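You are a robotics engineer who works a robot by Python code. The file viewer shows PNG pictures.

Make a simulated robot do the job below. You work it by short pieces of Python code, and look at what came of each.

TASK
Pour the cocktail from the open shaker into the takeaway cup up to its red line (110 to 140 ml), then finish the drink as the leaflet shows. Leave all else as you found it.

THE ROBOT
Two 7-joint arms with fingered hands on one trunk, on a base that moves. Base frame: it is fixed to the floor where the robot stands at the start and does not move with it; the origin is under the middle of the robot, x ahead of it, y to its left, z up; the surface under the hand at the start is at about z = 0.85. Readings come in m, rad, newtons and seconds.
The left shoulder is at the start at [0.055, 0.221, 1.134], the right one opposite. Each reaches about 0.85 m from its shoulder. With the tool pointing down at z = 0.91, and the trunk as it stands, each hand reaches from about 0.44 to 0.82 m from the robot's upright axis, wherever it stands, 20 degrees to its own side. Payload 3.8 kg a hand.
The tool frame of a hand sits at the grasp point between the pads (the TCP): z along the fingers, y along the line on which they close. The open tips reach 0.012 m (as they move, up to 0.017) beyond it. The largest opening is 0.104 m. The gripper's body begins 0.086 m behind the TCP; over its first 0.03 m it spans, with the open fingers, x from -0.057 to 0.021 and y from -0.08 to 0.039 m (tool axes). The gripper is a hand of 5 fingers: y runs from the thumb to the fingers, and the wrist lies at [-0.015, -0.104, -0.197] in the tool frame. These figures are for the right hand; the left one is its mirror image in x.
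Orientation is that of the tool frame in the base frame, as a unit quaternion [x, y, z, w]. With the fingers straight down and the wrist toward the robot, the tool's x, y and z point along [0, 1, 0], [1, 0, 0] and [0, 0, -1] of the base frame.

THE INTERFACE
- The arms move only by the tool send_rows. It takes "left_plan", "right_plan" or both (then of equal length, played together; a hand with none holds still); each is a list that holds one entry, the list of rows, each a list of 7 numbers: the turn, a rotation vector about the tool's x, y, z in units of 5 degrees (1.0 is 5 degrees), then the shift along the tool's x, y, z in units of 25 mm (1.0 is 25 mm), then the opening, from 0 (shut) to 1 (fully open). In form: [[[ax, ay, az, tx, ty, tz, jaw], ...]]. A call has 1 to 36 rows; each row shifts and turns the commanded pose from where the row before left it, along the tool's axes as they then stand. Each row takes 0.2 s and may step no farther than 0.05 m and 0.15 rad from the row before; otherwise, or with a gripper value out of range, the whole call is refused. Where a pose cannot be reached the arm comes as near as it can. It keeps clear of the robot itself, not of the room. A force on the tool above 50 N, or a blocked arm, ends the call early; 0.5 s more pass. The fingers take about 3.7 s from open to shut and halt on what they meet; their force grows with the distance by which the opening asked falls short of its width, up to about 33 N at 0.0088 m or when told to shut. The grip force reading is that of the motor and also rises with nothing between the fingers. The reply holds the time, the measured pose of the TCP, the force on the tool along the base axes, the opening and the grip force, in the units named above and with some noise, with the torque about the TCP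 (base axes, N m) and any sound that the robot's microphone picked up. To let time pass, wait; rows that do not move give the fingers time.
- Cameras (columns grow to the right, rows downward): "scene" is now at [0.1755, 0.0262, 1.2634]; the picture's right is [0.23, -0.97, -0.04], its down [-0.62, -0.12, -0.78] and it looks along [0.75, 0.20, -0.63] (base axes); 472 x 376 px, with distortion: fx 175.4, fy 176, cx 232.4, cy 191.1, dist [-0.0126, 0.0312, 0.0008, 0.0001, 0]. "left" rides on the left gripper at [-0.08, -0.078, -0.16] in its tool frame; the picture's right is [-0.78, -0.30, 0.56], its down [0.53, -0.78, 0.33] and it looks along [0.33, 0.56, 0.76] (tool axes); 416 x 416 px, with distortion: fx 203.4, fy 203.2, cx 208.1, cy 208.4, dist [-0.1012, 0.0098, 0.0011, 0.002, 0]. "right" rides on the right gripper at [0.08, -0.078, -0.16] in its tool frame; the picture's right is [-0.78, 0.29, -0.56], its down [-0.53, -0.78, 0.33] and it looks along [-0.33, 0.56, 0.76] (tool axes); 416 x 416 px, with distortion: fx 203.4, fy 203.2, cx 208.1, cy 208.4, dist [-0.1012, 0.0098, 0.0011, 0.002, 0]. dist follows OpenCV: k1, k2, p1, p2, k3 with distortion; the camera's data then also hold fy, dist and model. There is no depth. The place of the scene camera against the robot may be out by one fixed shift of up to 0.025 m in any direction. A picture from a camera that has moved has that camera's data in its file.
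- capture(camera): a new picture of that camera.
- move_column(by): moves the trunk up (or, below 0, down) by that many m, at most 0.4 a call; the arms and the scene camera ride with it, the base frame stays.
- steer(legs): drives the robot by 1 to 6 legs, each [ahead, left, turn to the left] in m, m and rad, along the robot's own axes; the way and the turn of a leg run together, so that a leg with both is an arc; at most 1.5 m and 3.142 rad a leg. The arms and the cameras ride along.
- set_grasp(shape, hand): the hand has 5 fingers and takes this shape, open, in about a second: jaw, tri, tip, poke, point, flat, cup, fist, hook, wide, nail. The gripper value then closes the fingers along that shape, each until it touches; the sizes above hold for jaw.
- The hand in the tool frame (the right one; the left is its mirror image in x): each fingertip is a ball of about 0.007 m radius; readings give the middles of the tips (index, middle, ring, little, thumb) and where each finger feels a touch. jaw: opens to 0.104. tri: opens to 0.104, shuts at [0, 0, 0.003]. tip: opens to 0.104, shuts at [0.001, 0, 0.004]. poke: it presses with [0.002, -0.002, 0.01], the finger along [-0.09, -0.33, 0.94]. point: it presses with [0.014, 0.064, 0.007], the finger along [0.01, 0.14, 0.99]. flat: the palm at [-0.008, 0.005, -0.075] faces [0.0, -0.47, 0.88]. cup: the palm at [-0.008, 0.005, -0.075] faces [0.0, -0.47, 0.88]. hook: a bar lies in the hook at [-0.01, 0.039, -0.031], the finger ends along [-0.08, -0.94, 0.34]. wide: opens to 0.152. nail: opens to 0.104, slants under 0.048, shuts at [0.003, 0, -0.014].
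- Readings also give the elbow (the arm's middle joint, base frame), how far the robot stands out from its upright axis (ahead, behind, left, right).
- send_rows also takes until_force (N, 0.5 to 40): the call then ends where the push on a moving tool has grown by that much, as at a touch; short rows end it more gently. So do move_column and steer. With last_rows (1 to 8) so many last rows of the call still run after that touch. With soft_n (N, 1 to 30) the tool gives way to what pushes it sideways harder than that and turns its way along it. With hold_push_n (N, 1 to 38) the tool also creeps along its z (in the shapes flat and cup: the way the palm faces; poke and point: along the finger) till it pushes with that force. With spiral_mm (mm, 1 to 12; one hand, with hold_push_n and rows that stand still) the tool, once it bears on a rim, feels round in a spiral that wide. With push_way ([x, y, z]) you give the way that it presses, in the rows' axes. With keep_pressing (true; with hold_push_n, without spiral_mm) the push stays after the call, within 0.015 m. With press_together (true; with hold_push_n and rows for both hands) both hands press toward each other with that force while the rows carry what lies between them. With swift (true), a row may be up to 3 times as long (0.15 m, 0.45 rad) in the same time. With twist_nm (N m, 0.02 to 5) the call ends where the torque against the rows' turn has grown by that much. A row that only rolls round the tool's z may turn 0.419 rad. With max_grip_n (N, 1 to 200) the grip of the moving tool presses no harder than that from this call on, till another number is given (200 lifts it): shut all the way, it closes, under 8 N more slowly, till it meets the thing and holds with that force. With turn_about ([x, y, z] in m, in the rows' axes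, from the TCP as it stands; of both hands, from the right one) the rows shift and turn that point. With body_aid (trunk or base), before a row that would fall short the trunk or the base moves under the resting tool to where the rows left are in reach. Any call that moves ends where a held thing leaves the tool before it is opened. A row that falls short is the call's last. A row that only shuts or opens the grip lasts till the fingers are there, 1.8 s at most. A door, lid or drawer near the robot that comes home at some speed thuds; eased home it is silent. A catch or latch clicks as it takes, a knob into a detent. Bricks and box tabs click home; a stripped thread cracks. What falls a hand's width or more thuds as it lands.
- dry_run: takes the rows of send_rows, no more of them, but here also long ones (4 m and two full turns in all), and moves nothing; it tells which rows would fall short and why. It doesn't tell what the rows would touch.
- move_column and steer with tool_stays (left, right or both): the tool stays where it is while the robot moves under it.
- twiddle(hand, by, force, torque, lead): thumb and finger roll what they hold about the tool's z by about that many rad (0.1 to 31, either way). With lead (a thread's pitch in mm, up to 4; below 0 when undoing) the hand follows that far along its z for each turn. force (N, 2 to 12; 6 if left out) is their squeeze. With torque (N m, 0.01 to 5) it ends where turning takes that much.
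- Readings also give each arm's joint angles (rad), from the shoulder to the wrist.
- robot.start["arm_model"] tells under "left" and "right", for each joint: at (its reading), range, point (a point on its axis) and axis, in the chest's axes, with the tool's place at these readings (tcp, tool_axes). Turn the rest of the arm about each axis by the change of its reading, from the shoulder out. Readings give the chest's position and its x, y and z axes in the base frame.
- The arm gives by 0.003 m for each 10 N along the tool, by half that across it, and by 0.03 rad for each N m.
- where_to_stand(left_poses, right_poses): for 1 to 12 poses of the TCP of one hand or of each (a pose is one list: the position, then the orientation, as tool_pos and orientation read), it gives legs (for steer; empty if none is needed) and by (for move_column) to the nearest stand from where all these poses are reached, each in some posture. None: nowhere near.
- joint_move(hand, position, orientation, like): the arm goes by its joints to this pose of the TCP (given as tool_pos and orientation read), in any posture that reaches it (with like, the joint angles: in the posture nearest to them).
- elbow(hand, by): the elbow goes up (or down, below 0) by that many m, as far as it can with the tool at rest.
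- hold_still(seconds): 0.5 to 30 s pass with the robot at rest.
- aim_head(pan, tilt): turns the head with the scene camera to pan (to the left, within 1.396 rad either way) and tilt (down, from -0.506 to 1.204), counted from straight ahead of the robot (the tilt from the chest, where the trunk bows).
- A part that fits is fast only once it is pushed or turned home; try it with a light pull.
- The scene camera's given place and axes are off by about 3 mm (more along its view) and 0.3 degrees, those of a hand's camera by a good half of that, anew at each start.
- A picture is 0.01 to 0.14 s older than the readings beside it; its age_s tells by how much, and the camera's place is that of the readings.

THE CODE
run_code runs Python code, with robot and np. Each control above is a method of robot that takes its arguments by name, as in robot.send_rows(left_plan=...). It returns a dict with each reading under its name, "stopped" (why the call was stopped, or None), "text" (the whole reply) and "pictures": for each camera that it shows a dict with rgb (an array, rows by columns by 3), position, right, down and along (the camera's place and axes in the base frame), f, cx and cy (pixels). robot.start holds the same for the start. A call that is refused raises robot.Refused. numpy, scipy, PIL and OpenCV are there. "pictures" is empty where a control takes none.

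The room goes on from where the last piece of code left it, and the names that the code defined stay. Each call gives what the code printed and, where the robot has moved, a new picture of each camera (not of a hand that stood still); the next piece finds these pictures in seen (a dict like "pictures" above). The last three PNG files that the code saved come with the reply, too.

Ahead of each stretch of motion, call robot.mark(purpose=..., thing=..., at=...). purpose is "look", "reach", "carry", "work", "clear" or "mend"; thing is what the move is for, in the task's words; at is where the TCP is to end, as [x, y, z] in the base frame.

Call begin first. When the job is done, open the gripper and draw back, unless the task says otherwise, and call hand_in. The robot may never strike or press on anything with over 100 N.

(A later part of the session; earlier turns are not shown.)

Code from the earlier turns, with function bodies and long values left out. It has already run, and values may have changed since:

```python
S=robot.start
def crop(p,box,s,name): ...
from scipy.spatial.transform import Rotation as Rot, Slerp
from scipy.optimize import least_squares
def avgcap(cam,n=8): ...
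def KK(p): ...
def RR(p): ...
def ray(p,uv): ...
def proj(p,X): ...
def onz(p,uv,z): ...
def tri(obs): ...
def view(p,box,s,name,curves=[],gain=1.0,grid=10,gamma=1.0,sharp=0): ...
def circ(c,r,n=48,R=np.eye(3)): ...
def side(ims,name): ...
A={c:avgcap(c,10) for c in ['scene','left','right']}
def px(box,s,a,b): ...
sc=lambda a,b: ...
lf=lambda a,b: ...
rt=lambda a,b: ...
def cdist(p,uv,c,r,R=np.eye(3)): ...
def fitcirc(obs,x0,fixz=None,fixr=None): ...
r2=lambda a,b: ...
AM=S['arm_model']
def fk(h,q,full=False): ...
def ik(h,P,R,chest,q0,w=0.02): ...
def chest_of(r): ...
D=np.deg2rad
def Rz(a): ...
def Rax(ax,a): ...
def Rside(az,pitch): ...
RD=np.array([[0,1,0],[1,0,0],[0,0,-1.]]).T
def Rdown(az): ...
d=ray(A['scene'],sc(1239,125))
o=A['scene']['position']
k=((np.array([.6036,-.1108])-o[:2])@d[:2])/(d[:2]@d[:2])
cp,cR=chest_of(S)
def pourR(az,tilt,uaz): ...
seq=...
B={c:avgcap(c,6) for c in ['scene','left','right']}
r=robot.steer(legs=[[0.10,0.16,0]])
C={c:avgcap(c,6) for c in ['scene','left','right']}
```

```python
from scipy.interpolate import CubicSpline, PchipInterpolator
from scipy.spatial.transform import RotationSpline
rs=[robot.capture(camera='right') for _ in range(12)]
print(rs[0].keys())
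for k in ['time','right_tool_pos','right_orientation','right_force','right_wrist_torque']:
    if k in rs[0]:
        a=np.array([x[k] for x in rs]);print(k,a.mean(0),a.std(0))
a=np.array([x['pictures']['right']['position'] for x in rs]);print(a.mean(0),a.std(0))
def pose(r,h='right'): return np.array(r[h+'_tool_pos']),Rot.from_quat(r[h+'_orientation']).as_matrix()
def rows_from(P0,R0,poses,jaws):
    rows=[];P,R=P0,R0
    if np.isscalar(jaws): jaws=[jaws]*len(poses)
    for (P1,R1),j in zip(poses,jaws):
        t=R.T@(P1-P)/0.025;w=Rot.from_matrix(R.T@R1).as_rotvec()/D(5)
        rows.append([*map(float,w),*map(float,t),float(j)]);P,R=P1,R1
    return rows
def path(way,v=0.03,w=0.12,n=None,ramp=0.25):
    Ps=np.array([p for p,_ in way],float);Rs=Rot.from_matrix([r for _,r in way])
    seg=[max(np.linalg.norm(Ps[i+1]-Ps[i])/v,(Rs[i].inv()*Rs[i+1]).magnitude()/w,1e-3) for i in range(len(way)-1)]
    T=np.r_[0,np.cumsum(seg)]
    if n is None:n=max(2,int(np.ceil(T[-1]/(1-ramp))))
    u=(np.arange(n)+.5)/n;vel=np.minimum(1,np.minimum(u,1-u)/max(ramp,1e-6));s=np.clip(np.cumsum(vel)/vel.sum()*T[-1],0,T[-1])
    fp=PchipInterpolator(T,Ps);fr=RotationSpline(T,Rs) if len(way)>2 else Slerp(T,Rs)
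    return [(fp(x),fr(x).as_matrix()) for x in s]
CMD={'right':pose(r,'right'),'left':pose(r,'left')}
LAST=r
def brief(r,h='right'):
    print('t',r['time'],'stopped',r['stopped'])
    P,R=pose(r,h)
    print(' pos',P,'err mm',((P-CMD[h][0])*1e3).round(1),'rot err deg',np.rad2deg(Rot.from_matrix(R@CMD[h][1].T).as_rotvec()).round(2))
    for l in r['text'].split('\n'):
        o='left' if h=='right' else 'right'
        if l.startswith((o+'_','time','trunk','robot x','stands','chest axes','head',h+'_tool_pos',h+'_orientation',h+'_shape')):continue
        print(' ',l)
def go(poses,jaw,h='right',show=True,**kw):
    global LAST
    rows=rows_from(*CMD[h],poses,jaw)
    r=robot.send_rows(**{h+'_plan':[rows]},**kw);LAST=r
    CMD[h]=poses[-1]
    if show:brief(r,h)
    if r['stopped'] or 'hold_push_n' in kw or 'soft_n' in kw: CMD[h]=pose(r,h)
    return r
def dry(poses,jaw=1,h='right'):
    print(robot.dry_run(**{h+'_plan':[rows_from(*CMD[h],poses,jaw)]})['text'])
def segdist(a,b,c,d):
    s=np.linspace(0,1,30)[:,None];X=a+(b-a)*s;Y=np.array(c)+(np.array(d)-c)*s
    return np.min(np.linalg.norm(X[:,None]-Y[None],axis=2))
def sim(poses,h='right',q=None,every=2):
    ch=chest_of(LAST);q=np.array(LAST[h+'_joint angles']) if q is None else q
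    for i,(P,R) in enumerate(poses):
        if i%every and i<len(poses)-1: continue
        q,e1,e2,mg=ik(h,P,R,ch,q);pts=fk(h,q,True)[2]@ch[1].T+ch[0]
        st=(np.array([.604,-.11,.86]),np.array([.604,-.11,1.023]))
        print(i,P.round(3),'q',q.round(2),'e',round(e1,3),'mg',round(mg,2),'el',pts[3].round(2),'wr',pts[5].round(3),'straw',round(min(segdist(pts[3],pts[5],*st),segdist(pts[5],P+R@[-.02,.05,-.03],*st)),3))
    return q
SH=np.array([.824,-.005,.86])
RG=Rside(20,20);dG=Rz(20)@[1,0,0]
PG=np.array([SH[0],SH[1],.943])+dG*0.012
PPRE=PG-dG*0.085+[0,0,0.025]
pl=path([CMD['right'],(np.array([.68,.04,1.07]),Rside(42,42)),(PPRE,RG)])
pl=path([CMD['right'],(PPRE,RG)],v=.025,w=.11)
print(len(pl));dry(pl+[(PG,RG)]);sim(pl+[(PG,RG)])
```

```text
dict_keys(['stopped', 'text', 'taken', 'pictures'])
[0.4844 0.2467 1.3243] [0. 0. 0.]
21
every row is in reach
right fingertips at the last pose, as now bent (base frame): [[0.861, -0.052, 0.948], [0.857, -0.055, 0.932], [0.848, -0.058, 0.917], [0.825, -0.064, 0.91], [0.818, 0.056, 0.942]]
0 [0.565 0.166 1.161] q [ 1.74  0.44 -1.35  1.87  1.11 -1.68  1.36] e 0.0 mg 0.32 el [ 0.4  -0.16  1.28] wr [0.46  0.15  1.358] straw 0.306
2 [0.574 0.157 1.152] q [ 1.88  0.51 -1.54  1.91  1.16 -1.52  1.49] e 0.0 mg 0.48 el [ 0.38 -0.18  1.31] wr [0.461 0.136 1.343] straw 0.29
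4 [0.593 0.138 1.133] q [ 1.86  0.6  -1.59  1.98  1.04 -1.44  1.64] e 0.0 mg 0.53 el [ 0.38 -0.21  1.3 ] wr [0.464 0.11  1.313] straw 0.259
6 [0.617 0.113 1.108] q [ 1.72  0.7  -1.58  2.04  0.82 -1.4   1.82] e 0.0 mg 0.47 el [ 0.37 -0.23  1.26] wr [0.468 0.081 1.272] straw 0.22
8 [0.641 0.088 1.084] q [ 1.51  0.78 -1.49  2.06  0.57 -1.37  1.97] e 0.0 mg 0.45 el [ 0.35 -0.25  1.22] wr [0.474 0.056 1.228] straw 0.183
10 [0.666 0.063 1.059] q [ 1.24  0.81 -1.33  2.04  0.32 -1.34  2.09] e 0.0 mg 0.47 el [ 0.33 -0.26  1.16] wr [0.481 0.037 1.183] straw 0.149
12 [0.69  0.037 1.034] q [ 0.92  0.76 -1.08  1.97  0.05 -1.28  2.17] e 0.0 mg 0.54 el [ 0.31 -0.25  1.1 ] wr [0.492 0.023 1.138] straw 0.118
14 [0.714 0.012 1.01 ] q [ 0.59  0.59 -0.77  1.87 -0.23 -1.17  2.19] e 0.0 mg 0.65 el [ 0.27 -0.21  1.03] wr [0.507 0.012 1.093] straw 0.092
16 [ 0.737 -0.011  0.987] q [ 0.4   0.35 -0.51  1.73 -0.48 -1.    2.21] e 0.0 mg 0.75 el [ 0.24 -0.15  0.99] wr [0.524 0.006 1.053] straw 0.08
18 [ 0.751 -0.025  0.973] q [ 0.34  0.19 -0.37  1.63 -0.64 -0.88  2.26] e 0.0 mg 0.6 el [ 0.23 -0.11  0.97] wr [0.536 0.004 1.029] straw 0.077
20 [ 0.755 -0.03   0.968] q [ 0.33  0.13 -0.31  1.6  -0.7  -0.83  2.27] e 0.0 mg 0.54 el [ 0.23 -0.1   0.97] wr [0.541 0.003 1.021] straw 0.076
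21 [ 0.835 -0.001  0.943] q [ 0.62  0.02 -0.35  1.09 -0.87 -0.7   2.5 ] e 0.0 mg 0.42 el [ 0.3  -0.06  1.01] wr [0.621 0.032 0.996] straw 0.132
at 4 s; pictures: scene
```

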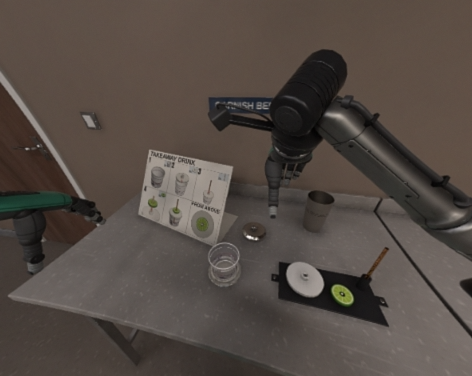

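```python
AZG=5
RG=Rside(AZG,20);dG=Rz(AZG)@[1,0,0]
PG=np.array([SH[0],SH[1],.943])+dG*0.012
PPRE=PG-dG*0.09+[0,0,0.03]
pl=path([CMD['right'],(PPRE,RG)],v=.025,w=.125)
print(len(pl));dry(pl+[(PG,RG)]);sim(pl+[(PG,RG)])
print(np.abs(np.array(rows_from(*CMD['right'],pl,1))).max(0))
```

```text
20
every row is in reach
right fingertips at the last pose, as now bent (base frame): [[0.847, -0.06, 0.948], [0.842, -0.062, 0.931], [0.832, -0.063, 0.917], [0.809, -0.063, 0.909], [0.834, 0.056, 0.942]]
0 [0.565 0.166 1.161] q [ 1.74  0.44 -1.35  1.87  1.11 -1.68  1.37] e 0.0 mg 0.32 el [ 0.4  -0.16  1.28] wr [0.459 0.15  1.357] straw 0.306
2 [0.575 0.157 1.151] q [ 1.89  0.51 -1.54  1.92  1.15 -1.53  1.52] e 0.0 mg 0.48 el [ 0.38 -0.18  1.31] wr [0.459 0.138 1.341] straw 0.289
4 [0.594 0.138 1.131] q [ 1.87  0.58 -1.62  2.    1.   -1.47  1.73] e 0.0 mg 0.52 el [ 0.38 -0.2   1.3 ] wr [0.458 0.117 1.307] straw 0.256
6 [0.619 0.114 1.105] q [ 1.73  0.66 -1.62  2.05  0.75 -1.48  1.96] e 0.0 mg 0.46 el [ 0.37 -0.22  1.26] wr [0.459 0.097 1.261] straw 0.216
8 [0.643 0.09  1.08 ] q [ 1.51  0.7  -1.53  2.06  0.46 -1.52  2.13] e 0.0 mg 0.46 el [ 0.37 -0.23  1.21] wr [0.464 0.083 1.214] straw 0.179
10 [0.667 0.066 1.055] q [ 1.18  0.69 -1.32  2.01  0.15 -1.55  2.22] e 0.0 mg 0.46 el [ 0.35 -0.23  1.14] wr [0.474 0.075 1.167] straw 0.146
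12 [0.692 0.042 1.03 ] q [ 0.79  0.56 -0.99  1.91 -0.22 -1.51  2.23] e 0.0 mg 0.5 el [ 0.31 -0.2   1.06] wr [0.489 0.072 1.121] straw 0.121
14 [0.716 0.018 1.005] q [ 0.51  0.31 -0.69  1.76 -0.59 -1.35  2.27] e 0.0 mg 0.65 el [ 0.27 -0.14  1.  ] wr [0.511 0.072 1.077] straw 0.108
16 [ 0.735 -0.001  0.984] q [ 0.43  0.14 -0.54  1.6  -0.82 -1.23  2.41] e 0.0 mg 0.54 el [ 0.26 -0.09  0.98] wr [0.533 0.074 1.044] straw 0.105
18 [ 0.745 -0.011  0.974] q [ 0.43  0.07 -0.48  1.51 -0.92 -1.18  2.52] e 0.0 mg 0.47 el [ 0.26 -0.07  0.98] wr [0.546 0.075 1.028] straw 0.106
20 [ 0.836 -0.004  0.943] q [ 0.76 -0.04 -0.5   0.87 -0.98 -1.01  2.79] e 0.0 mg 0.21 el [ 0.33 -0.04  1.04] wr [0.637 0.083 0.996] straw 0.167
[0.6877 0.7453 0.9791 0.4561 0.5419 0.5537 1.    ]
at 4 s; pictures: scene
```

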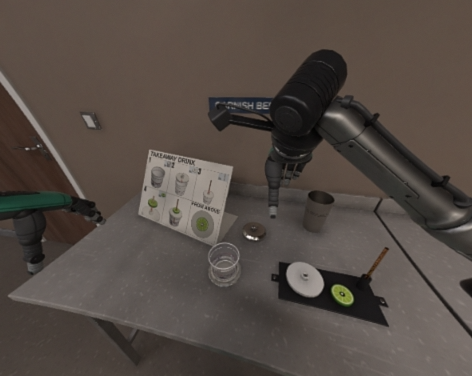

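```python
AZG=7
RG=Rside(AZG,20);dG=Rz(AZG)@[1,0,0]
PG=np.array([SH[0],SH[1],.943])+dG*0.012
PPRE=PG-dG*0.075+[0,0,0.035]
pl=path([CMD['right'],(PPRE,RG)],v=.025,w=.125)
P0=CMD['right'][0]
pl=[(P+np.array([0,0,0.03])*np.sin(np.pi*np.linalg.norm(P-P0)/np.linalg.norm(PPRE-P0)),R) for P,R in pl]
robot.mark(purpose='reach',thing='shaker',at=PG.tolist())
r=go(pl,1)
E={c:avgcap(c,6) for c in ['scene','right']}
cv=[circ([.824,-.005,1.008],.042,24),circ([.824,-.005,.86],.034,24)]
view(E['right'],(0,0,416,416),3,'a.png',gain=1.5,sharp=1,curves=cv,grid=20)
view(E['scene'],(200,150,472,376),4,'b.png',gain=1.5,sharp=1,curves=cv)
```

```text
t 7.9 stopped None
 pos [ 0.7636 -0.0118  0.9773] err mm [ 2.1  0.9 -0.7] rot err deg [-0.4  -0.21 -0.01]
  right_force: [-0.7, -0.7, -0.5]
  right_wrist_torque: [0.03, 0.02, 0.0]
  right_width: 0.104
  right_finger_force: 0.1
  right_fingertips: [[0.0061, 0.0578, 0.0031], [-0.0112, 0.0586, 0.0042], [-0.0281, 0.0594, 0.0002], [-0.0433, 0.0572, -0.0191], [-0.0005, -0.0587, 0.0024]]
  right_joint angles: [0.707, 0.365, -0.904, 1.464, -0.56, -1.354, 2.784]
  right_elbow: [0.3122, -0.1472, 1.0284]
  right joints allow a turn about the tool's z of: [1.92, -3.84]
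  chest position: [0.0848, 0.1573, 1.244]
at 8 s; pictures: scene, right, a.png, b.png
```

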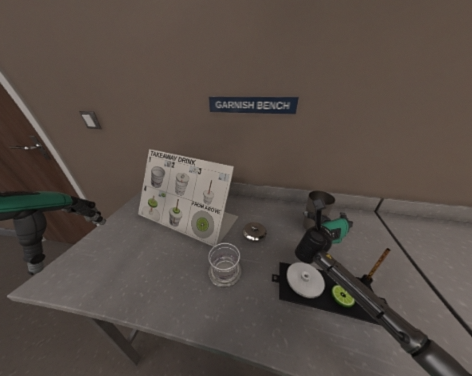

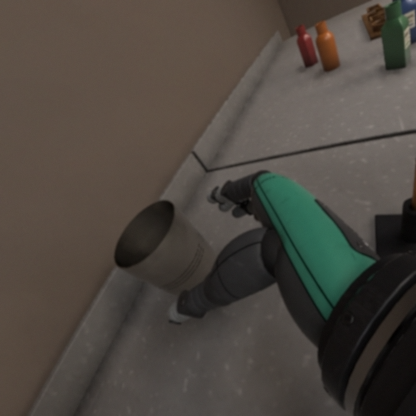

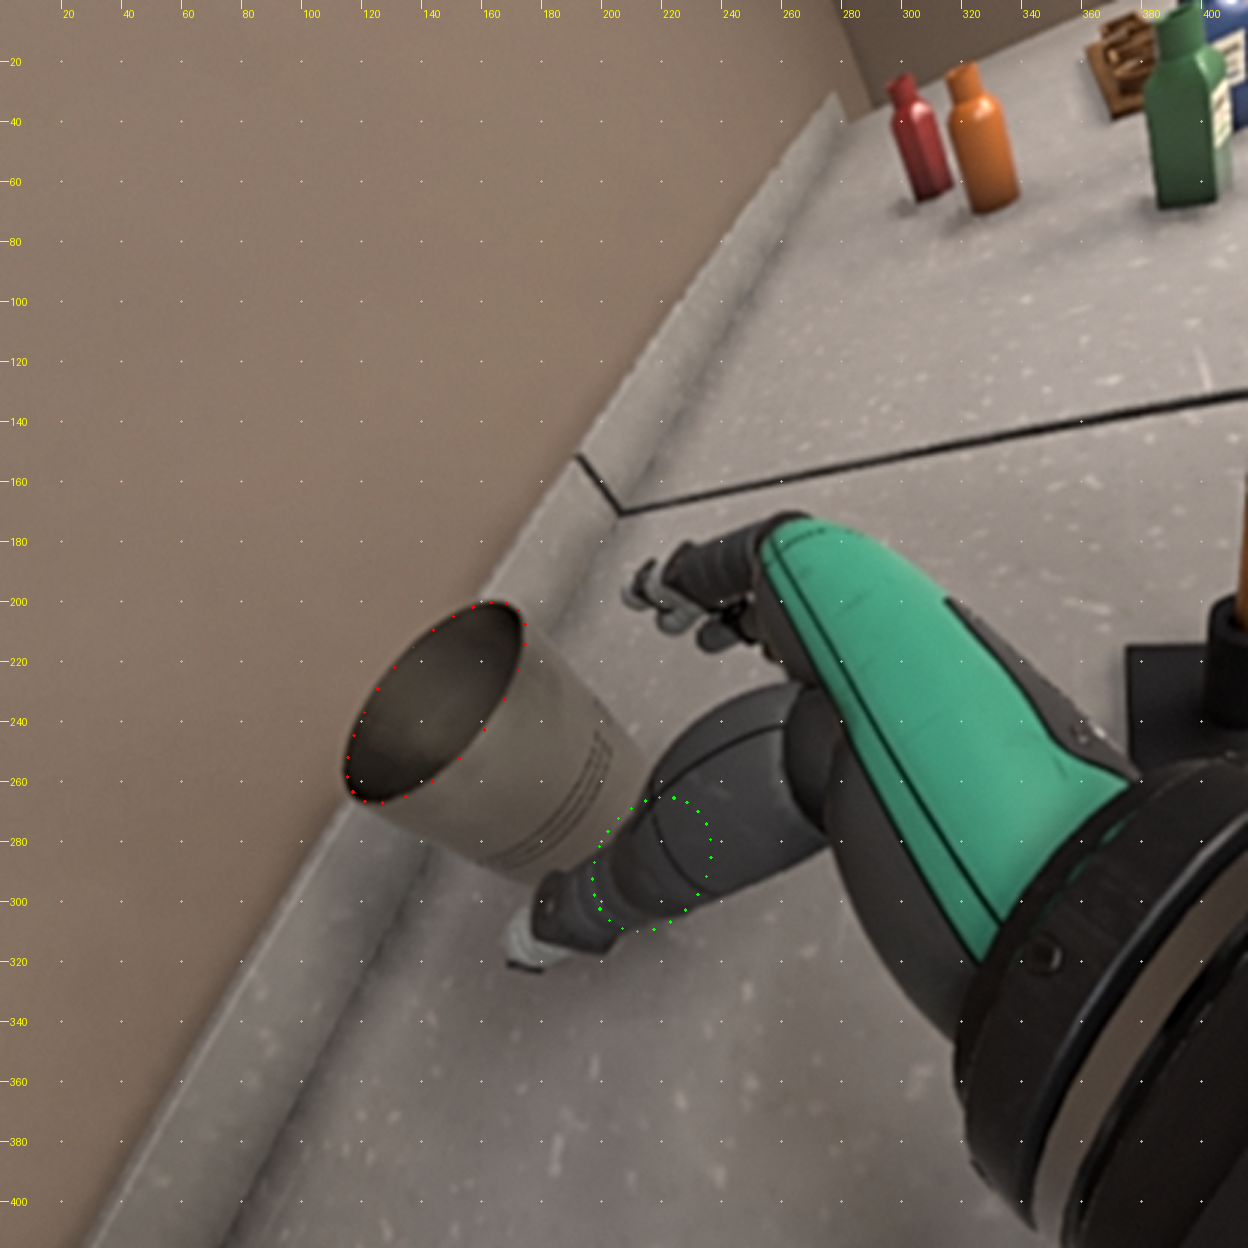

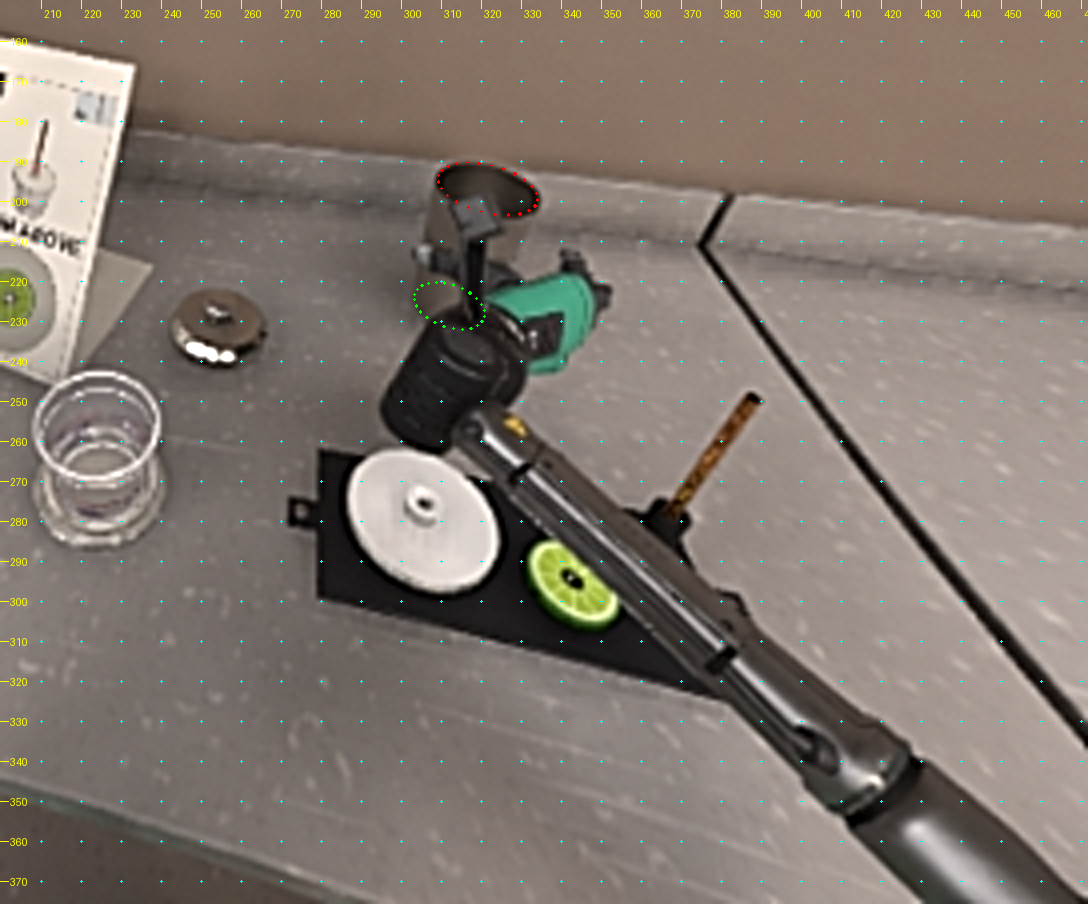

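```python
CMD['right']=pose(LAST)
AZG=12
RG=Rside(AZG,20);dG=Rz(AZG)@[1,0,0]
SH=np.array([.825,-.005,.86])
PG=np.array([SH[0],SH[1],.943])+dG*0.012
pl=path([CMD['right'],(PG,RG)],v=.015)
dry(pl)
robot.mark(purpose='reach',thing='shaker',at=PG.tolist())
r=go(pl+[pl[-1]]*3,[1]*len(pl)+[.92,.87,.85])
G={c:avgcap(c,4) for c in ['right']}
view(G['right'],(100,100,350,400),4,'a.png',gain=1.5,sharp=1,curves=cv,grid=20)
```

```text
every row is in reach
right fingertips at the last pose, as now bent (base frame): [[0.853, -0.058, 0.948], [0.848, -0.06, 0.932], [0.839, -0.062, 0.917], [0.816, -0.064, 0.91], [0.825, 0.056, 0.943]]
t 11.2 stopped None
 pos [ 0.8366 -0.0029  0.9431] err mm [-0.1 -0.4  0.1] rot err deg [ 0.34  0.26 -0.11]
  right_force: [-0.5, -1.4, -0.9]
  right_mean force: [-0.11, -0.91, 0.13]
  right_wrist_torque: [0.02, -0.05, 0.01]
  right_width: 0.092
  right_finger_force: 18.6
  right_fingertips: [[0.0066, 0.0516, 0.0053], [-0.0107, 0.0498, 0.0053], [-0.0275, 0.0503, -0.0002], [-0.0436, 0.0487, -0.0146], [0.0002, -0.0438, 0.0049]]
  right_touch: [[0.0081, 0.0444, -0.0124], [-0.0116, 0.0456, 0.0054], [-0.0274, 0.045, 0.0021], -, [0.0003, -0.0394, -0.0029]]
  right_joint angles: [0.85, 0.208, -0.906, 1.005, -0.586, -1.038, 2.869]
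  right_elbow: [0.3504, -0.1031, 1.0502]
  right joints allow a turn about the tool's z of: [3.665, -3.84]
  chest position: [0.0848, 0.1572, 1.2439]
at 11 s; pictures: scene, right, a.png
```

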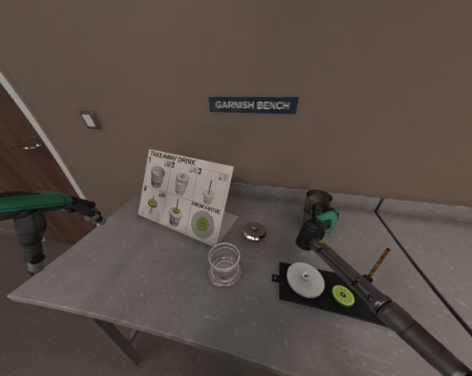

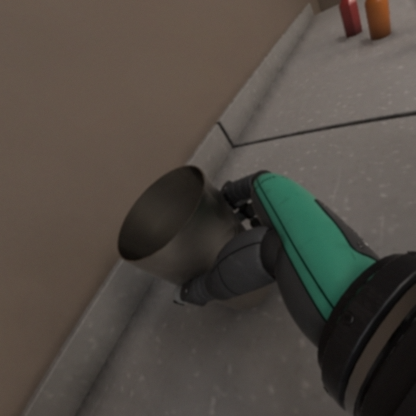

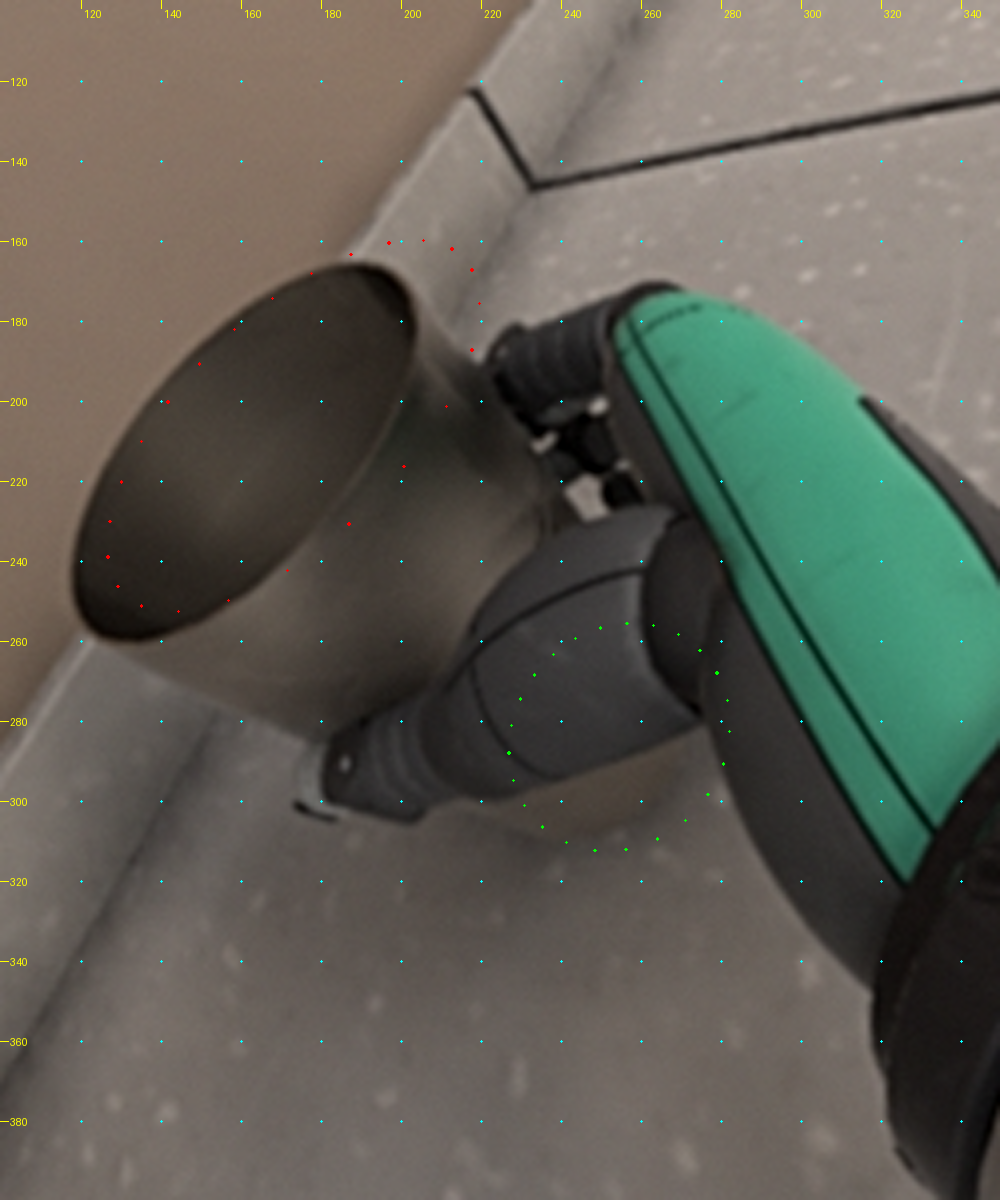

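```python
g=lambda a,b:px((100,100),4,a,b)
rimG=[g(*q) for q in [(72,580),(85,510),(130,430),(200,350),(280,288),(350,263),(400,278),(416,325),(395,410),(330,505),(250,583),(180,628),(120,640),(85,622)]]
print(fitcirc([(G['right'],rimG)],[.83,0,1.008,.042],fixr=.042), fitcirc([(G['right'],rimG)],[.83,0,1.008,.042],fixz=1.008))
e=lambda a,b:px((0,0),3,a,b)
view(E['right'],(105,190,190,280),12,'b.png',gain=1.5,sharp=1,curves=cv,grid=20)
c,_=fitcirc([(G['right'],rimG)],[.83,0,1.008,.042],fixr=.042)
P,R=pose(LAST)
print('rim centre in tool',R.T@(c[:3]-P),'axis at grip height',R.T@(np.r_[c[:2],P[2]]-P))
view(G['right'],(100,100,350,400),4,'a.png',gain=1.8,sharp=1,curves=[circ(c[:3],.042),circ([c[0],c[1],.86],.034),circ([c[0],c[1],.94],.038),[P+R@np.array(t) for t in LAST['right_fingertips']]],grid=20)
```

```text
(array([0.8331, 0.0016, 1.0082, 0.042 ]), np.float64(0.83)) (array([0.8335, 0.0014, 1.008 , 0.0421]), np.float64(0.83))
rim centre in tool [ 0.0602 -0.0056 -0.0248] axis at grip height [-0.0009 -0.0051 -0.0023]
at 11 s; pictures: b.png, a.png
```

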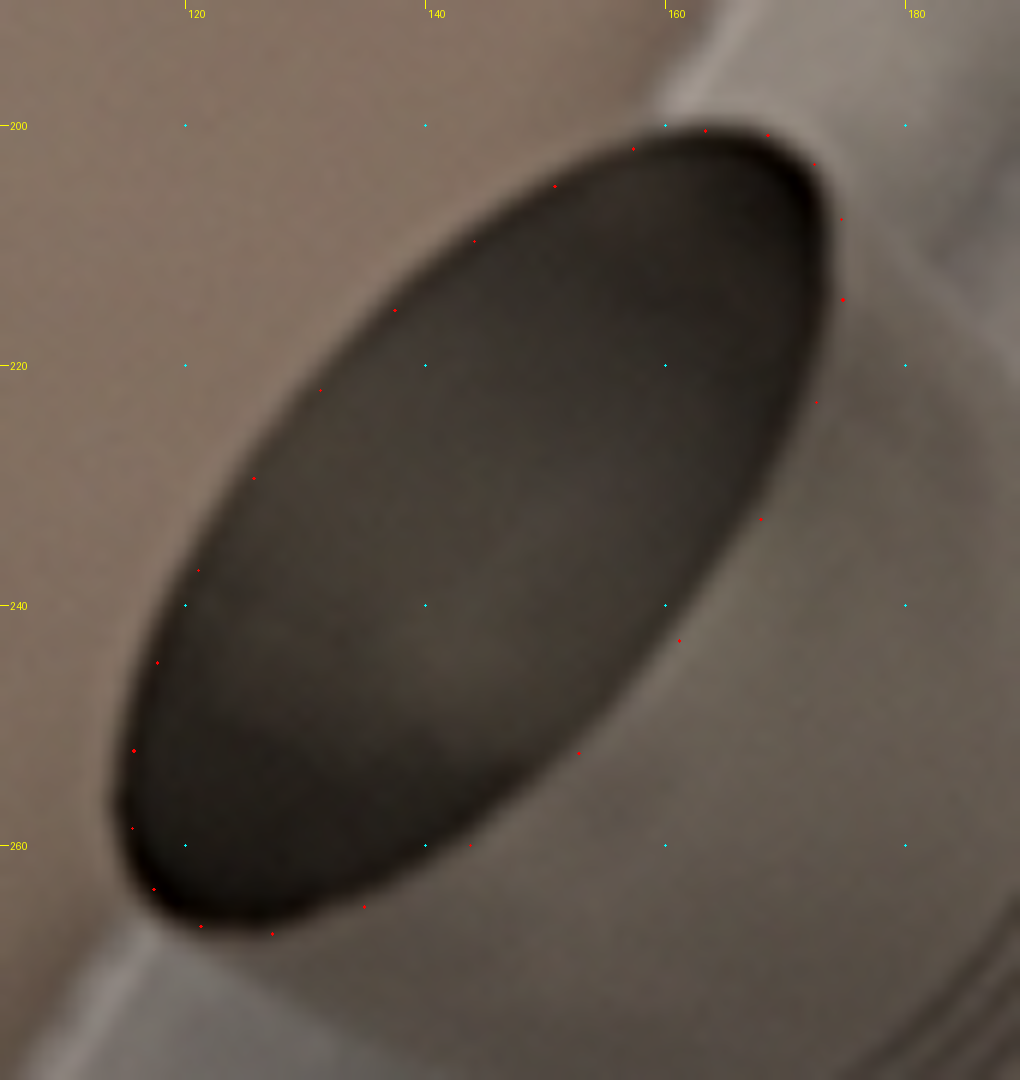

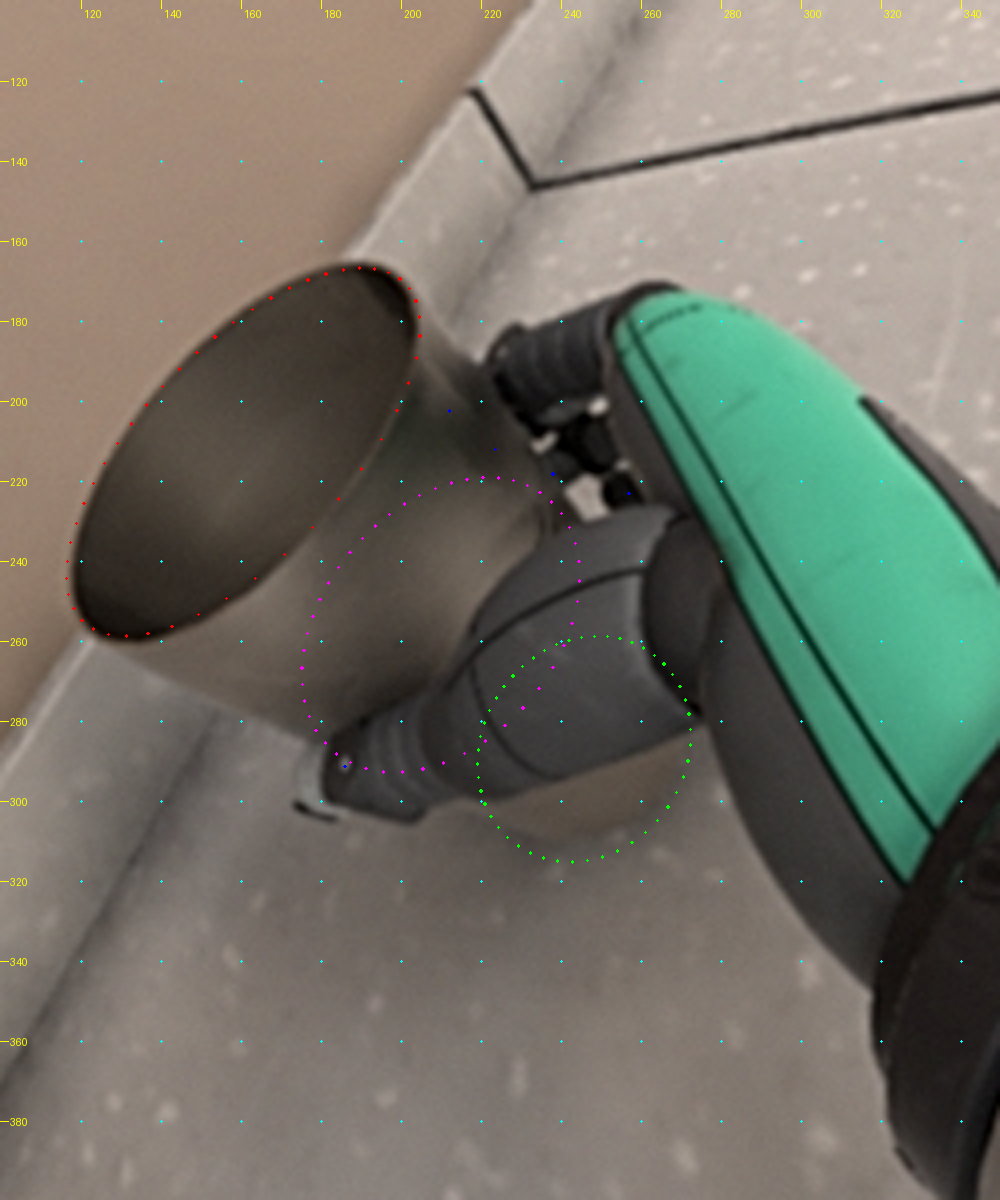

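```python
from scipy.ndimage import map_coordinates, gaussian_filter1d
def gray(p): return np.asarray(p['rgb'],np.float32).mean(2)
def edgepts(p,Cv,w=4,sign=1,img=None,ridge=False):
    im=gray(p) if img is None else img
    U=proj(p,Cv);cen=U.mean(0);out=[];st=[];N=len(U)
    s=np.arange(-w-2,w+2.01,.1)
    for i in range(N):
        tg=U[(i+1)%N]-U[i-1];n=np.array([tg[1],-tg[0]]);n/=np.linalg.norm(n)
        if n@(U[i]-cen)<0:n=-n
        q=U[i]+s[:,None]*n;v=map_coordinates(im,[q[:,1],q[:,0]],order=1,mode='nearest')
        gq=(-gaussian_filter1d(v,9,order=2)*100 if ridge else gaussian_filter1d(v,6,order=1)*10)*sign
        m=abs(s)<=w;k=np.where(m)[0][gq[m].argmax()]
        out.append(q[k]);st.append(gq[k])
    return np.array(out),np.array(st)
def pdist(p,uv,c,r,R):
    # pixel-like distance using ray/plane
    return cdist(p,uv,c,r,R)
def fit5(obs,c,r,R0=np.eye(3),freer=False,tiltw=0.0):
    def un(x): return c+x[:3]*1e-3,r+x[5]*1e-3,R0@Rot.from_rotvec([D(x[3]),D(x[4]),0]).as_matrix()
    def f(x):
        cc,rr,R=un(x)
        return np.r_[np.concatenate([cdist(p,uv,cc,rr,R) for p,uv in obs]),x[5]*(1e-3 if freer else 100),x[3:5]*tiltw]
    def jac(x):
        return np.array([(f(x+dx)-f(x-dx))/.1 for dx in np.eye(6)*.05]).T
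    s=least_squares(f,np.zeros(6),jac=jac,loss='soft_l1',f_scale=.4,max_nfev=25)
    return (*un(s.x),np.sqrt(np.median(s.fun**2)))
eE,_=edgepts(E['right'],circ([.824,-.005,1.008],.042))
eA,_=edgepts(A['right'],circ([.824,-.005,1.008],.042,24),w=2)
eB,_=edgepts(B['right'],circ([.824,-.005,1.008],.042,24),w=2)
f0=fit5([(E['right'],eE),(A['right'],eA),(B['right'],eB)],np.array([.824,-.005,1.008]),.042,freer=True);print(f0[0],f0[1],f0[2][:,2],f0[3])
RS=f0[1]
eG,_=edgepts(G['right'],circ(c[:3],.042))
f1=fit5([(G['right'],eG)],c[:3],RS);print(f1[0],f1[1],f1[2][:,2],f1[3])
view(G['right'],(100,100,350,400),4,'a.png',gain=1.8,sharp=1,curves=[circ(f1[0],RS,48,f1[2]),circ(f1[0]-f1[2][:,2]*.148,.034,48,f1[2])],grid=20)
```

```text
[ 0.8284 -0.0056  1.0071] 0.042924869589830175 [-0.009   0.0005  1.    ] 0.15473989810213054
[0.8358 0.001  1.0071] 0.04292486973328613 [0.0005 0.0406 0.9992] 0.11272719814290952
at 11 s; pictures: a.png
```

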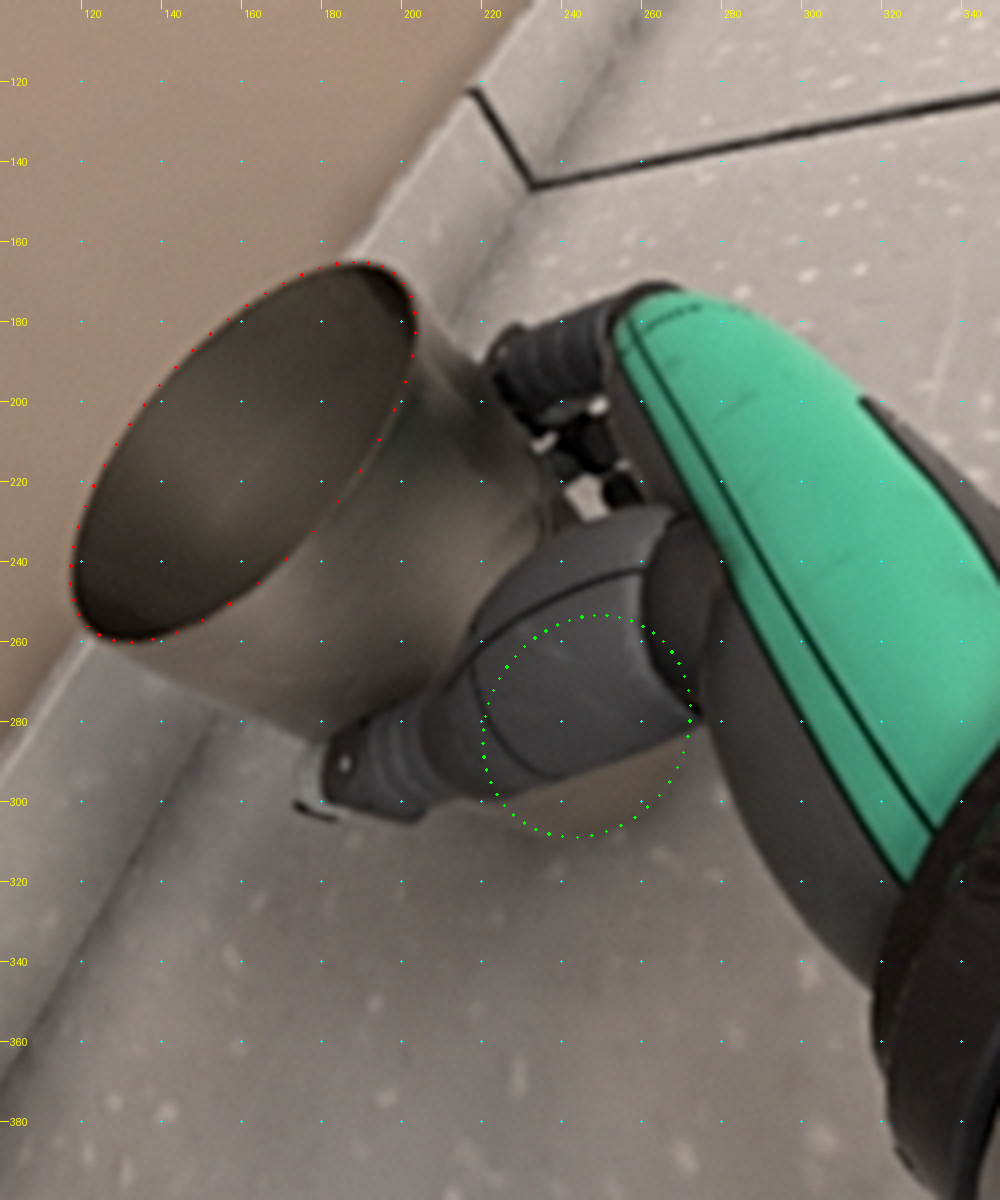

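```python
robot.mark(purpose='reach',thing='shaker',at=PG.tolist())
r=go([CMD['right']]*2,[.7,.7])
def shakerfit(p,r,guess):
    P,R=pose(r);c=P+R@guess[0];Rs=R@guess[1]
    for w in (8,3):
        e,st=edgepts(p,circ(c,RS,48,Rs),w=w)
        c,_,Rs,res=fit5([(p,e[st>0.25*np.median(st)])],c,RS,Rs)
    return (R.T@(c-P),R.T@Rs),res
P,R=CMD['right'];ST=(R.T@(f1[0]-P),R.T@f1[2]);print(ST[0],ST[1][:,2])
G2=avgcap('right',4)
ST2,res=shakerfit(G2,r,ST);print(ST2[0],ST2[1][:,2],res)
if np.linalg.norm(ST2[0]-ST[0])<0.006 and r['right_finger_force']>20:
    robot.mark(purpose='carry',thing='shaker',at=[0.58,0.19,1.0])
    r=go(path([CMD['right'],(PG+[-0.004,0,0.03],RG)],n=4),.7)
    G3=avgcap('right',4)
    ST3,res=shakerfit(G3,r,ST2);print(ST3[0],ST3[1][:,2],res)
```

```text
t 11.9 stopped None
 pos [ 0.8368 -0.0029  0.9427] err mm [ 0.1 -0.4 -0.3] rot err deg [ 0.18  0.24 -0.09]
  right_force: [-0.3, -0.8, 0.4]
  right_mean force: [0.21, -1.18, 0.19]
  right_wrist_torque: [-0.03, -0.01, -0.01]
  right_width: 0.0888
  right_finger_force: 33.3
  right_fingertips: [[0.006, 0.0507, 0.005], [-0.0113, 0.0502, 0.0037], [-0.0278, 0.0479, -0.0001], [-0.0432, 0.0481, -0.0149], [-0.0003, -0.0421, 0.0059]]
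  right_touch: [[0.0062, 0.0466, 0.0006], [-0.0115, 0.0451, 0.0039], [-0.0268, 0.0441, 0.0018], -, [0.001, -0.0386, -0.0015]]
  right_joint angles: [0.85, 0.208, -0.908, 1.004, -0.586, -1.038, 2.868]
  right_elbow: [0.3504, -0.1031, 1.0502]
  right joints allow a turn about the tool's z of: [3.665, -3.84]
  chest position: [0.085, 0.1571, 1.2439]
[ 0.0601 -0.0036 -0.0221] [ 0.942  -0.0396 -0.3333]
[ 0.0598 -0.0042 -0.0233] [ 0.9376 -0.0403 -0.3455] 0.08872361902232331
t 13.7 stopped None
 pos [ 0.8337 -0.002   0.9741] err mm [1.  0.5 1.1] rot err deg [ 0.17  0.34 -0.08]
  right_force: [0.4, 0.5, -4.1]
  right_wrist_torque: [0.02, -0.04, -0.01]
  right_width: 0.0881
  right_finger_force: 32.7
  right_fingertips: [[0.006, 0.0507, 0.005], [-0.0113, 0.0502, 0.0037], [-0.0278, 0.0479, -0.0001], [-0.0432, 0.0479, -0.0139], [0.0006, -0.0442, 0.0041]]
  right_touch: [[0.006, 0.0445, 0.0012], [-0.0112, 0.0446, 0.0037], [-0.0267, 0.0436, 0.0023], -, [0.0002, -0.039, -0.0022]]
  right_joint angles: [0.859, 0.257, -0.902, 1.131, -0.518, -1.107, 2.789]
  right_elbow: [0.3479, -0.1142, 1.0554]
  right joints allow a turn about the tool's z of: [3.665, -3.84]
  chest position: [0.0849, 0.1561, 1.2431]
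[ 0.0594 -0.0034 -0.0253] [ 0.9365 -0.0427 -0.348 ] 0.07969468925911298
at 14 s; pictures: scene, right
```

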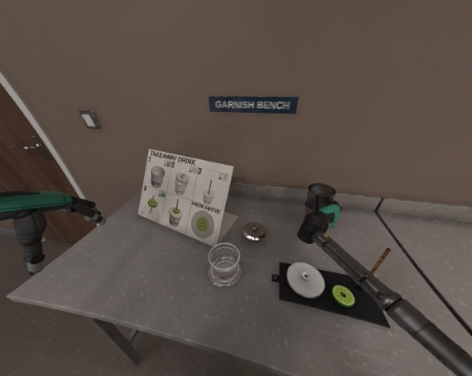

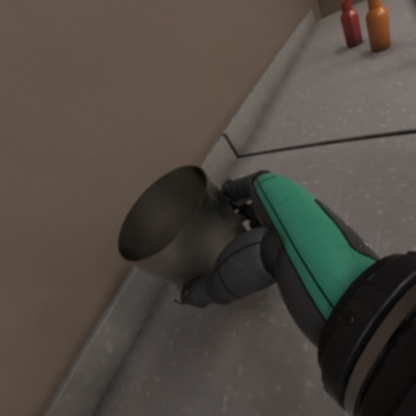

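```python
ST=ST3
def capacity(th,rt=.0425,rb=.033,H=.146):
    h=(np.arange(400)+.5)/400*H;r=rt+(rb-rt)*h/H   # depth from rim
    x0=rt-h/np.tan(D(th));a=np.clip(x0/r,-1,1)
    return np.sum(r*r*(np.arccos(a)-a*np.sqrt(1-a*a)))*H/400*1e6
print([(t,round(capacity(t)),round(capacity(t,rb=.0425))) for t in range(40,90,3)])
# refine the cup with ridge fits
CUP=np.array([.5578,.2893,.9352])
obs=[]
for p in [A['left'],B['left'],C['left'],B['right'],C['right']]:
    e,st=edgepts(p,circ(CUP,.0452,36),w=2,ridge=True);m=(st>.4*np.median(st))&(e[:,0]>2);obs.append((p,e[m]))
fc=fit5(obs,CUP,.0452,freer=True,tiltw=10);print(fc[0],fc[1],fc[3]);CUP=fc[0];RC=fc[1]
def RU(az):
    R=Rside(az,20);a=R@ST[1][:,2];w=np.cross(a,[0,0,1]);return Rot.from_rotvec(w/np.linalg.norm(w)*np.arcsin(np.linalg.norm(w))).as_matrix()@R
AZP,UAZ=47,103
def pourpose(th,back=None,z=None):
    u=Rz(UAZ)@[1,0,0];R0=RU(AZP);lip=ST[0]+RS*(R0.T@u)
    R=Rax(np.cross([0,0,1],u),th)@R0
    if z is None: z=np.interp(th,[0,20,40,50,60,70,80,90],[1.07,1.05,1.01,.988,.968,.960,.955,.953])
    if back is None: back=np.interp(th,[0,40,55,90],[.05,.02,.014,.014])
    L=np.r_[CUP[:2],z]-u*back
    return L-R@lip,R
Pc,Rc=pose(LAST);camT=(Rc.T@(G3['position']-Pc),Rc.T@RR(G3));print(camT[0])
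def vcam(P,R):
    p=dict(G3);p['position']=P+R@camT[0];M=R@camT[1];p['right'],p['down'],p['along']=M.T;return p
for th in [0,40,50,60,70,80,90]:
    P,R=pourpose(th);v=vcam(P,R);U=proj(v,circ([*CUP[:2],.891],.04))
    bot=circ(P+R@(ST[0]-ST[1][:,2]*.148),.043,24,R@ST[1])
    print(th,P,'cam',v['position'],'red line px',U.min(0).round(),U.max(0).round(),'bottom z',bot[:,2].min().round(3))
pl=path([CMD['right'],(np.array([.72,.09,1.02]),RU(32)),pourpose(12),pourpose(40)],v=.02,w=.07)
print(len(pl));full=pl+[pourpose(t) for t in (50,60,70,80,90)]
dry(full,.7);sim(full)
```

```text
[(40, 470, 626), (43, 451, 604), (46, 431, 579), (49, 408, 551), (52, 383, 520), (55, 356, 484), (58, 325, 443), (61, 289, 394), (64, 248, 341), (67, 204, 288), (70, 162, 237), (73, 121, 188), (76, 84, 142), (79, 51, 100), (82, 23, 63), (85, 4, 32), (88, 0, 8)]
[0.5582 0.2911 0.9357] 0.04508858728838131 0.5901879519109531
[ 0.0801 -0.0768 -0.1605]
0 [0.5816 0.2023 1.0054] cam [0.446  0.1612 1.1396] red line px [182. 311.] [235. 380.] bottom z 0.922
40 [0.582  0.2006 0.9874] cam [0.4265 0.2457 1.0963] red line px [ 79. 321.] [162. 401.] bottom z 0.897
50 [0.5818 0.2018 0.9785] cam [0.4222 0.2641 1.072 ] red line px [ 52. 311.] [147. 392.] bottom z 0.893
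60 [0.5814 0.2033 0.9719] cam [0.4186 0.28   1.0472] red line px [ 30. 297.] [134. 377.] bottom z 0.894
70 [0.581  0.2051 0.9772] cam [0.4156 0.2929 1.032 ] red line px [ 11. 287.] [121. 368.] bottom z 0.91
80 [0.5801 0.2091 0.9849] cam [0.4129 0.3044 1.0176] red line px [ -3. 276.] [108. 360.] bottom z 0.93
90 [0.5787 0.2152 0.9948] cam [0.4107 0.3141 1.0043] red line px [-14. 263.] [ 94. 354.] bottom z 0.953
32
Traceback (most recent call last):
  File "code16", line 33, in <module>
    dry(full,.7);sim(full)
    ~~~^^^^^^^^^
  File "code9", line 45, in dry
    print(robot.dry_run(**{h+'_plan':[rows_from(*CMD[h],poses,jaw)]})['text'])
          ~~~~~~~~~~~~~^^^^^^^^^^^^^^^^^^^^^^^^^^^^^^^^^^^^^^^^^^^^^^
Refused: the rows must be a list of 1 to 36 entries
at 14 s; pictures: none, as the robot has not moved
```

```python
pl=path([CMD['right'],(np.array([.72,.09,1.025]),RU(32)),pourpose(15),pourpose(40)],v=.022,w=.08)
print(len(pl));full=pl+[pourpose(t) for t in (50,60,70,80,90)]
dry(full,.7);sim(full)
for P,R in pl:
    bot=circ(P+R@(ST[0]-ST[1][:,2]*.148),.043,24,R@ST[1]);print(bot.mean(0).round(3),bot[:,2].min().round(3),np.rad2deg(np.arccos((R@ST[1])[2,2])).round(1),end=' | ')
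```

```text
28
every row is in reach
right fingertips at the last pose, as now bent (base frame): [[0.611, 0.225, 1.035], [0.608, 0.208, 1.038], [0.602, 0.192, 1.042], [0.589, 0.179, 1.052], [0.558, 0.211, 0.959]]
0 [ 0.832 -0.002  0.974] q [ 0.73  0.12 -0.61  1.13 -0.73 -1.01  2.65] e 0.0 mg 0.36 el [ 0.33 -0.08  1.03] wr [0.623 0.06  1.027] straw 0.145
2 [0.823 0.006 0.98 ] q [ 0.66  0.07 -0.5   1.21 -0.78 -0.97  2.54] e 0.0 mg 0.46 el [ 0.31 -0.07  1.01] wr [0.613 0.061 1.035] straw 0.152
4 [0.805 0.02  0.993] q [ 0.59  0.07 -0.47  1.35 -0.74 -0.97  2.43] e 0.0 mg 0.47 el [ 0.3  -0.07  1.  ] wr [0.593 0.064 1.048] straw 0.149
6 [0.779 0.042 1.009] q [ 0.51  0.09 -0.47  1.52 -0.65 -0.98  2.31] e 0.0 mg 0.49 el [ 0.28 -0.08  0.99] wr [0.564 0.067 1.066] straw 0.148
8 [0.747 0.068 1.021] q [ 0.44  0.12 -0.49  1.69 -0.56 -1.    2.21] e 0.0 mg 0.52 el [ 0.26 -0.08  0.98] wr [0.531 0.071 1.08 ] straw 0.153
10 [0.715 0.094 1.025] q [ 0.37  0.14 -0.52  1.81 -0.51 -1.    2.14] e 0.0 mg 0.54 el [ 0.24 -0.09  0.97] wr [0.5   0.077 1.084] straw 0.163
12 [0.675 0.126 1.022] q [ 0.29  0.15 -0.57  1.93 -0.52 -1.01  2.1 ] e 0.0 mg 0.55 el [ 0.22 -0.09  0.96] wr [0.462 0.092 1.082] straw 0.183
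14 [0.631 0.16  1.016] q [ 0.21  0.16 -0.66  2.02 -0.58 -1.03  2.06] e 0.0 mg 0.5 el [ 0.19 -0.09  0.96] wr [0.421 0.113 1.077] straw 0.211
16 [0.596 0.187 1.01 ] q [ 0.16  0.16 -0.75  2.06 -0.66 -1.05  2.02] e 0.0 mg 0.45 el [ 0.18 -0.09  0.95] wr [0.388 0.133 1.071] straw 0.236
18 [0.583 0.198 1.003] q [ 0.16  0.17 -0.8   2.07 -0.72 -1.07  1.96] e 0.0 mg 0.45 el [ 0.18 -0.09  0.95] wr [0.375 0.145 1.066] straw 0.249
20 [0.582 0.2   0.998] q [ 0.19  0.18 -0.85  2.04 -0.78 -1.1   1.89] e 0.0 mg 0.47 el [ 0.18 -0.09  0.95] wr [0.373 0.153 1.061] straw 0.251
22 [0.582 0.2   0.993] q [ 0.21  0.17 -0.89  2.01 -0.85 -1.14  1.82] e 0.0 mg 0.5 el [ 0.19 -0.09  0.96] wr [0.37  0.164 1.055] straw 0.255
24 [0.582 0.201 0.989] q [ 0.22  0.17 -0.91  1.99 -0.89 -1.15  1.77] e 0.0 mg 0.52 el [ 0.19 -0.09  0.96] wr [0.369 0.17  1.05 ] straw 0.257
26 [0.582 0.201 0.988] q [ 0.23  0.17 -0.92  1.98 -0.92 -1.16  1.75] e 0.0 mg 0.53 el [ 0.19 -0.09  0.96] wr [0.368 0.173 1.047] straw 0.259
28 [0.582 0.202 0.979] q [ 0.25  0.17 -0.97  1.93 -1.   -1.18  1.66] e 0.0 mg 0.57 el [ 0.2  -0.09  0.96] wr [0.366 0.184 1.033] straw 0.266
30 [0.581 0.205 0.977] q [ 0.29  0.15 -1.04  1.85 -1.14 -1.22  1.45] e 0.0 mg 0.55 el [ 0.21 -0.08  0.96] wr [0.361 0.204 1.018] straw 0.286
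32 [0.579 0.215 0.995] q [ 0.34  0.11 -1.11  1.8  -1.24 -1.25  1.17] e 0.0 mg 0.52 el [ 0.22 -0.07  0.96] wr [0.356 0.224 1.017] straw 0.317
[ 0.83  -0.005  0.89 ] 0.889 2.5 | [ 0.827 -0.002  0.893] 0.891 2.4 | [0.821 0.003 0.897] 0.895 2.2 | [0.813 0.009 0.903] 0.901 2.0 | [0.803 0.018 0.909] 0.908 1.7 | [0.791 0.028 0.917] 0.916 1.3 | [0.777 0.041 0.925] 0.925 0.8 | [0.761 0.054 0.933] 0.932 0.4 | [0.745 0.067 0.938] 0.938 0.2 | [0.729 0.08  0.941] 0.941 0.1 | [0.712 0.093 0.942] 0.941 0.1 | [0.693 0.107 0.941] 0.94 0.6 | [0.672 0.122 0.939] 0.938 1.4 | [0.65  0.138 0.936] 0.934 2.7 | [0.629 0.152 0.933] 0.93 4.3 | [0.611 0.164 0.93 ] 0.925 6.3 | [0.596 0.173 0.927] 0.921 8.8 | [0.587 0.177 0.925] 0.916 11.8 | [0.585 0.175 0.923] 0.912 15.3 | [0.586 0.171 0.922] 0.908 19.3 | [0.587 0.165 0.922] 0.905 23.7 | [0.589 0.16  0.922] 0.902 28.0 | [0.589 0.156 0.922] 0.9 31.7 | [0.59  0.153 0.923] 0.899 34.7 | [0.591 0.15  0.923] 0.898 37.1 | [0.591 0.148 0.924] 0.897 38.7 | [0.591 0.147 0.924] 0.897 39.7 | [0.591 0.147 0.924] 0.897 40.0 |
at 14 s; pictures: scene
```

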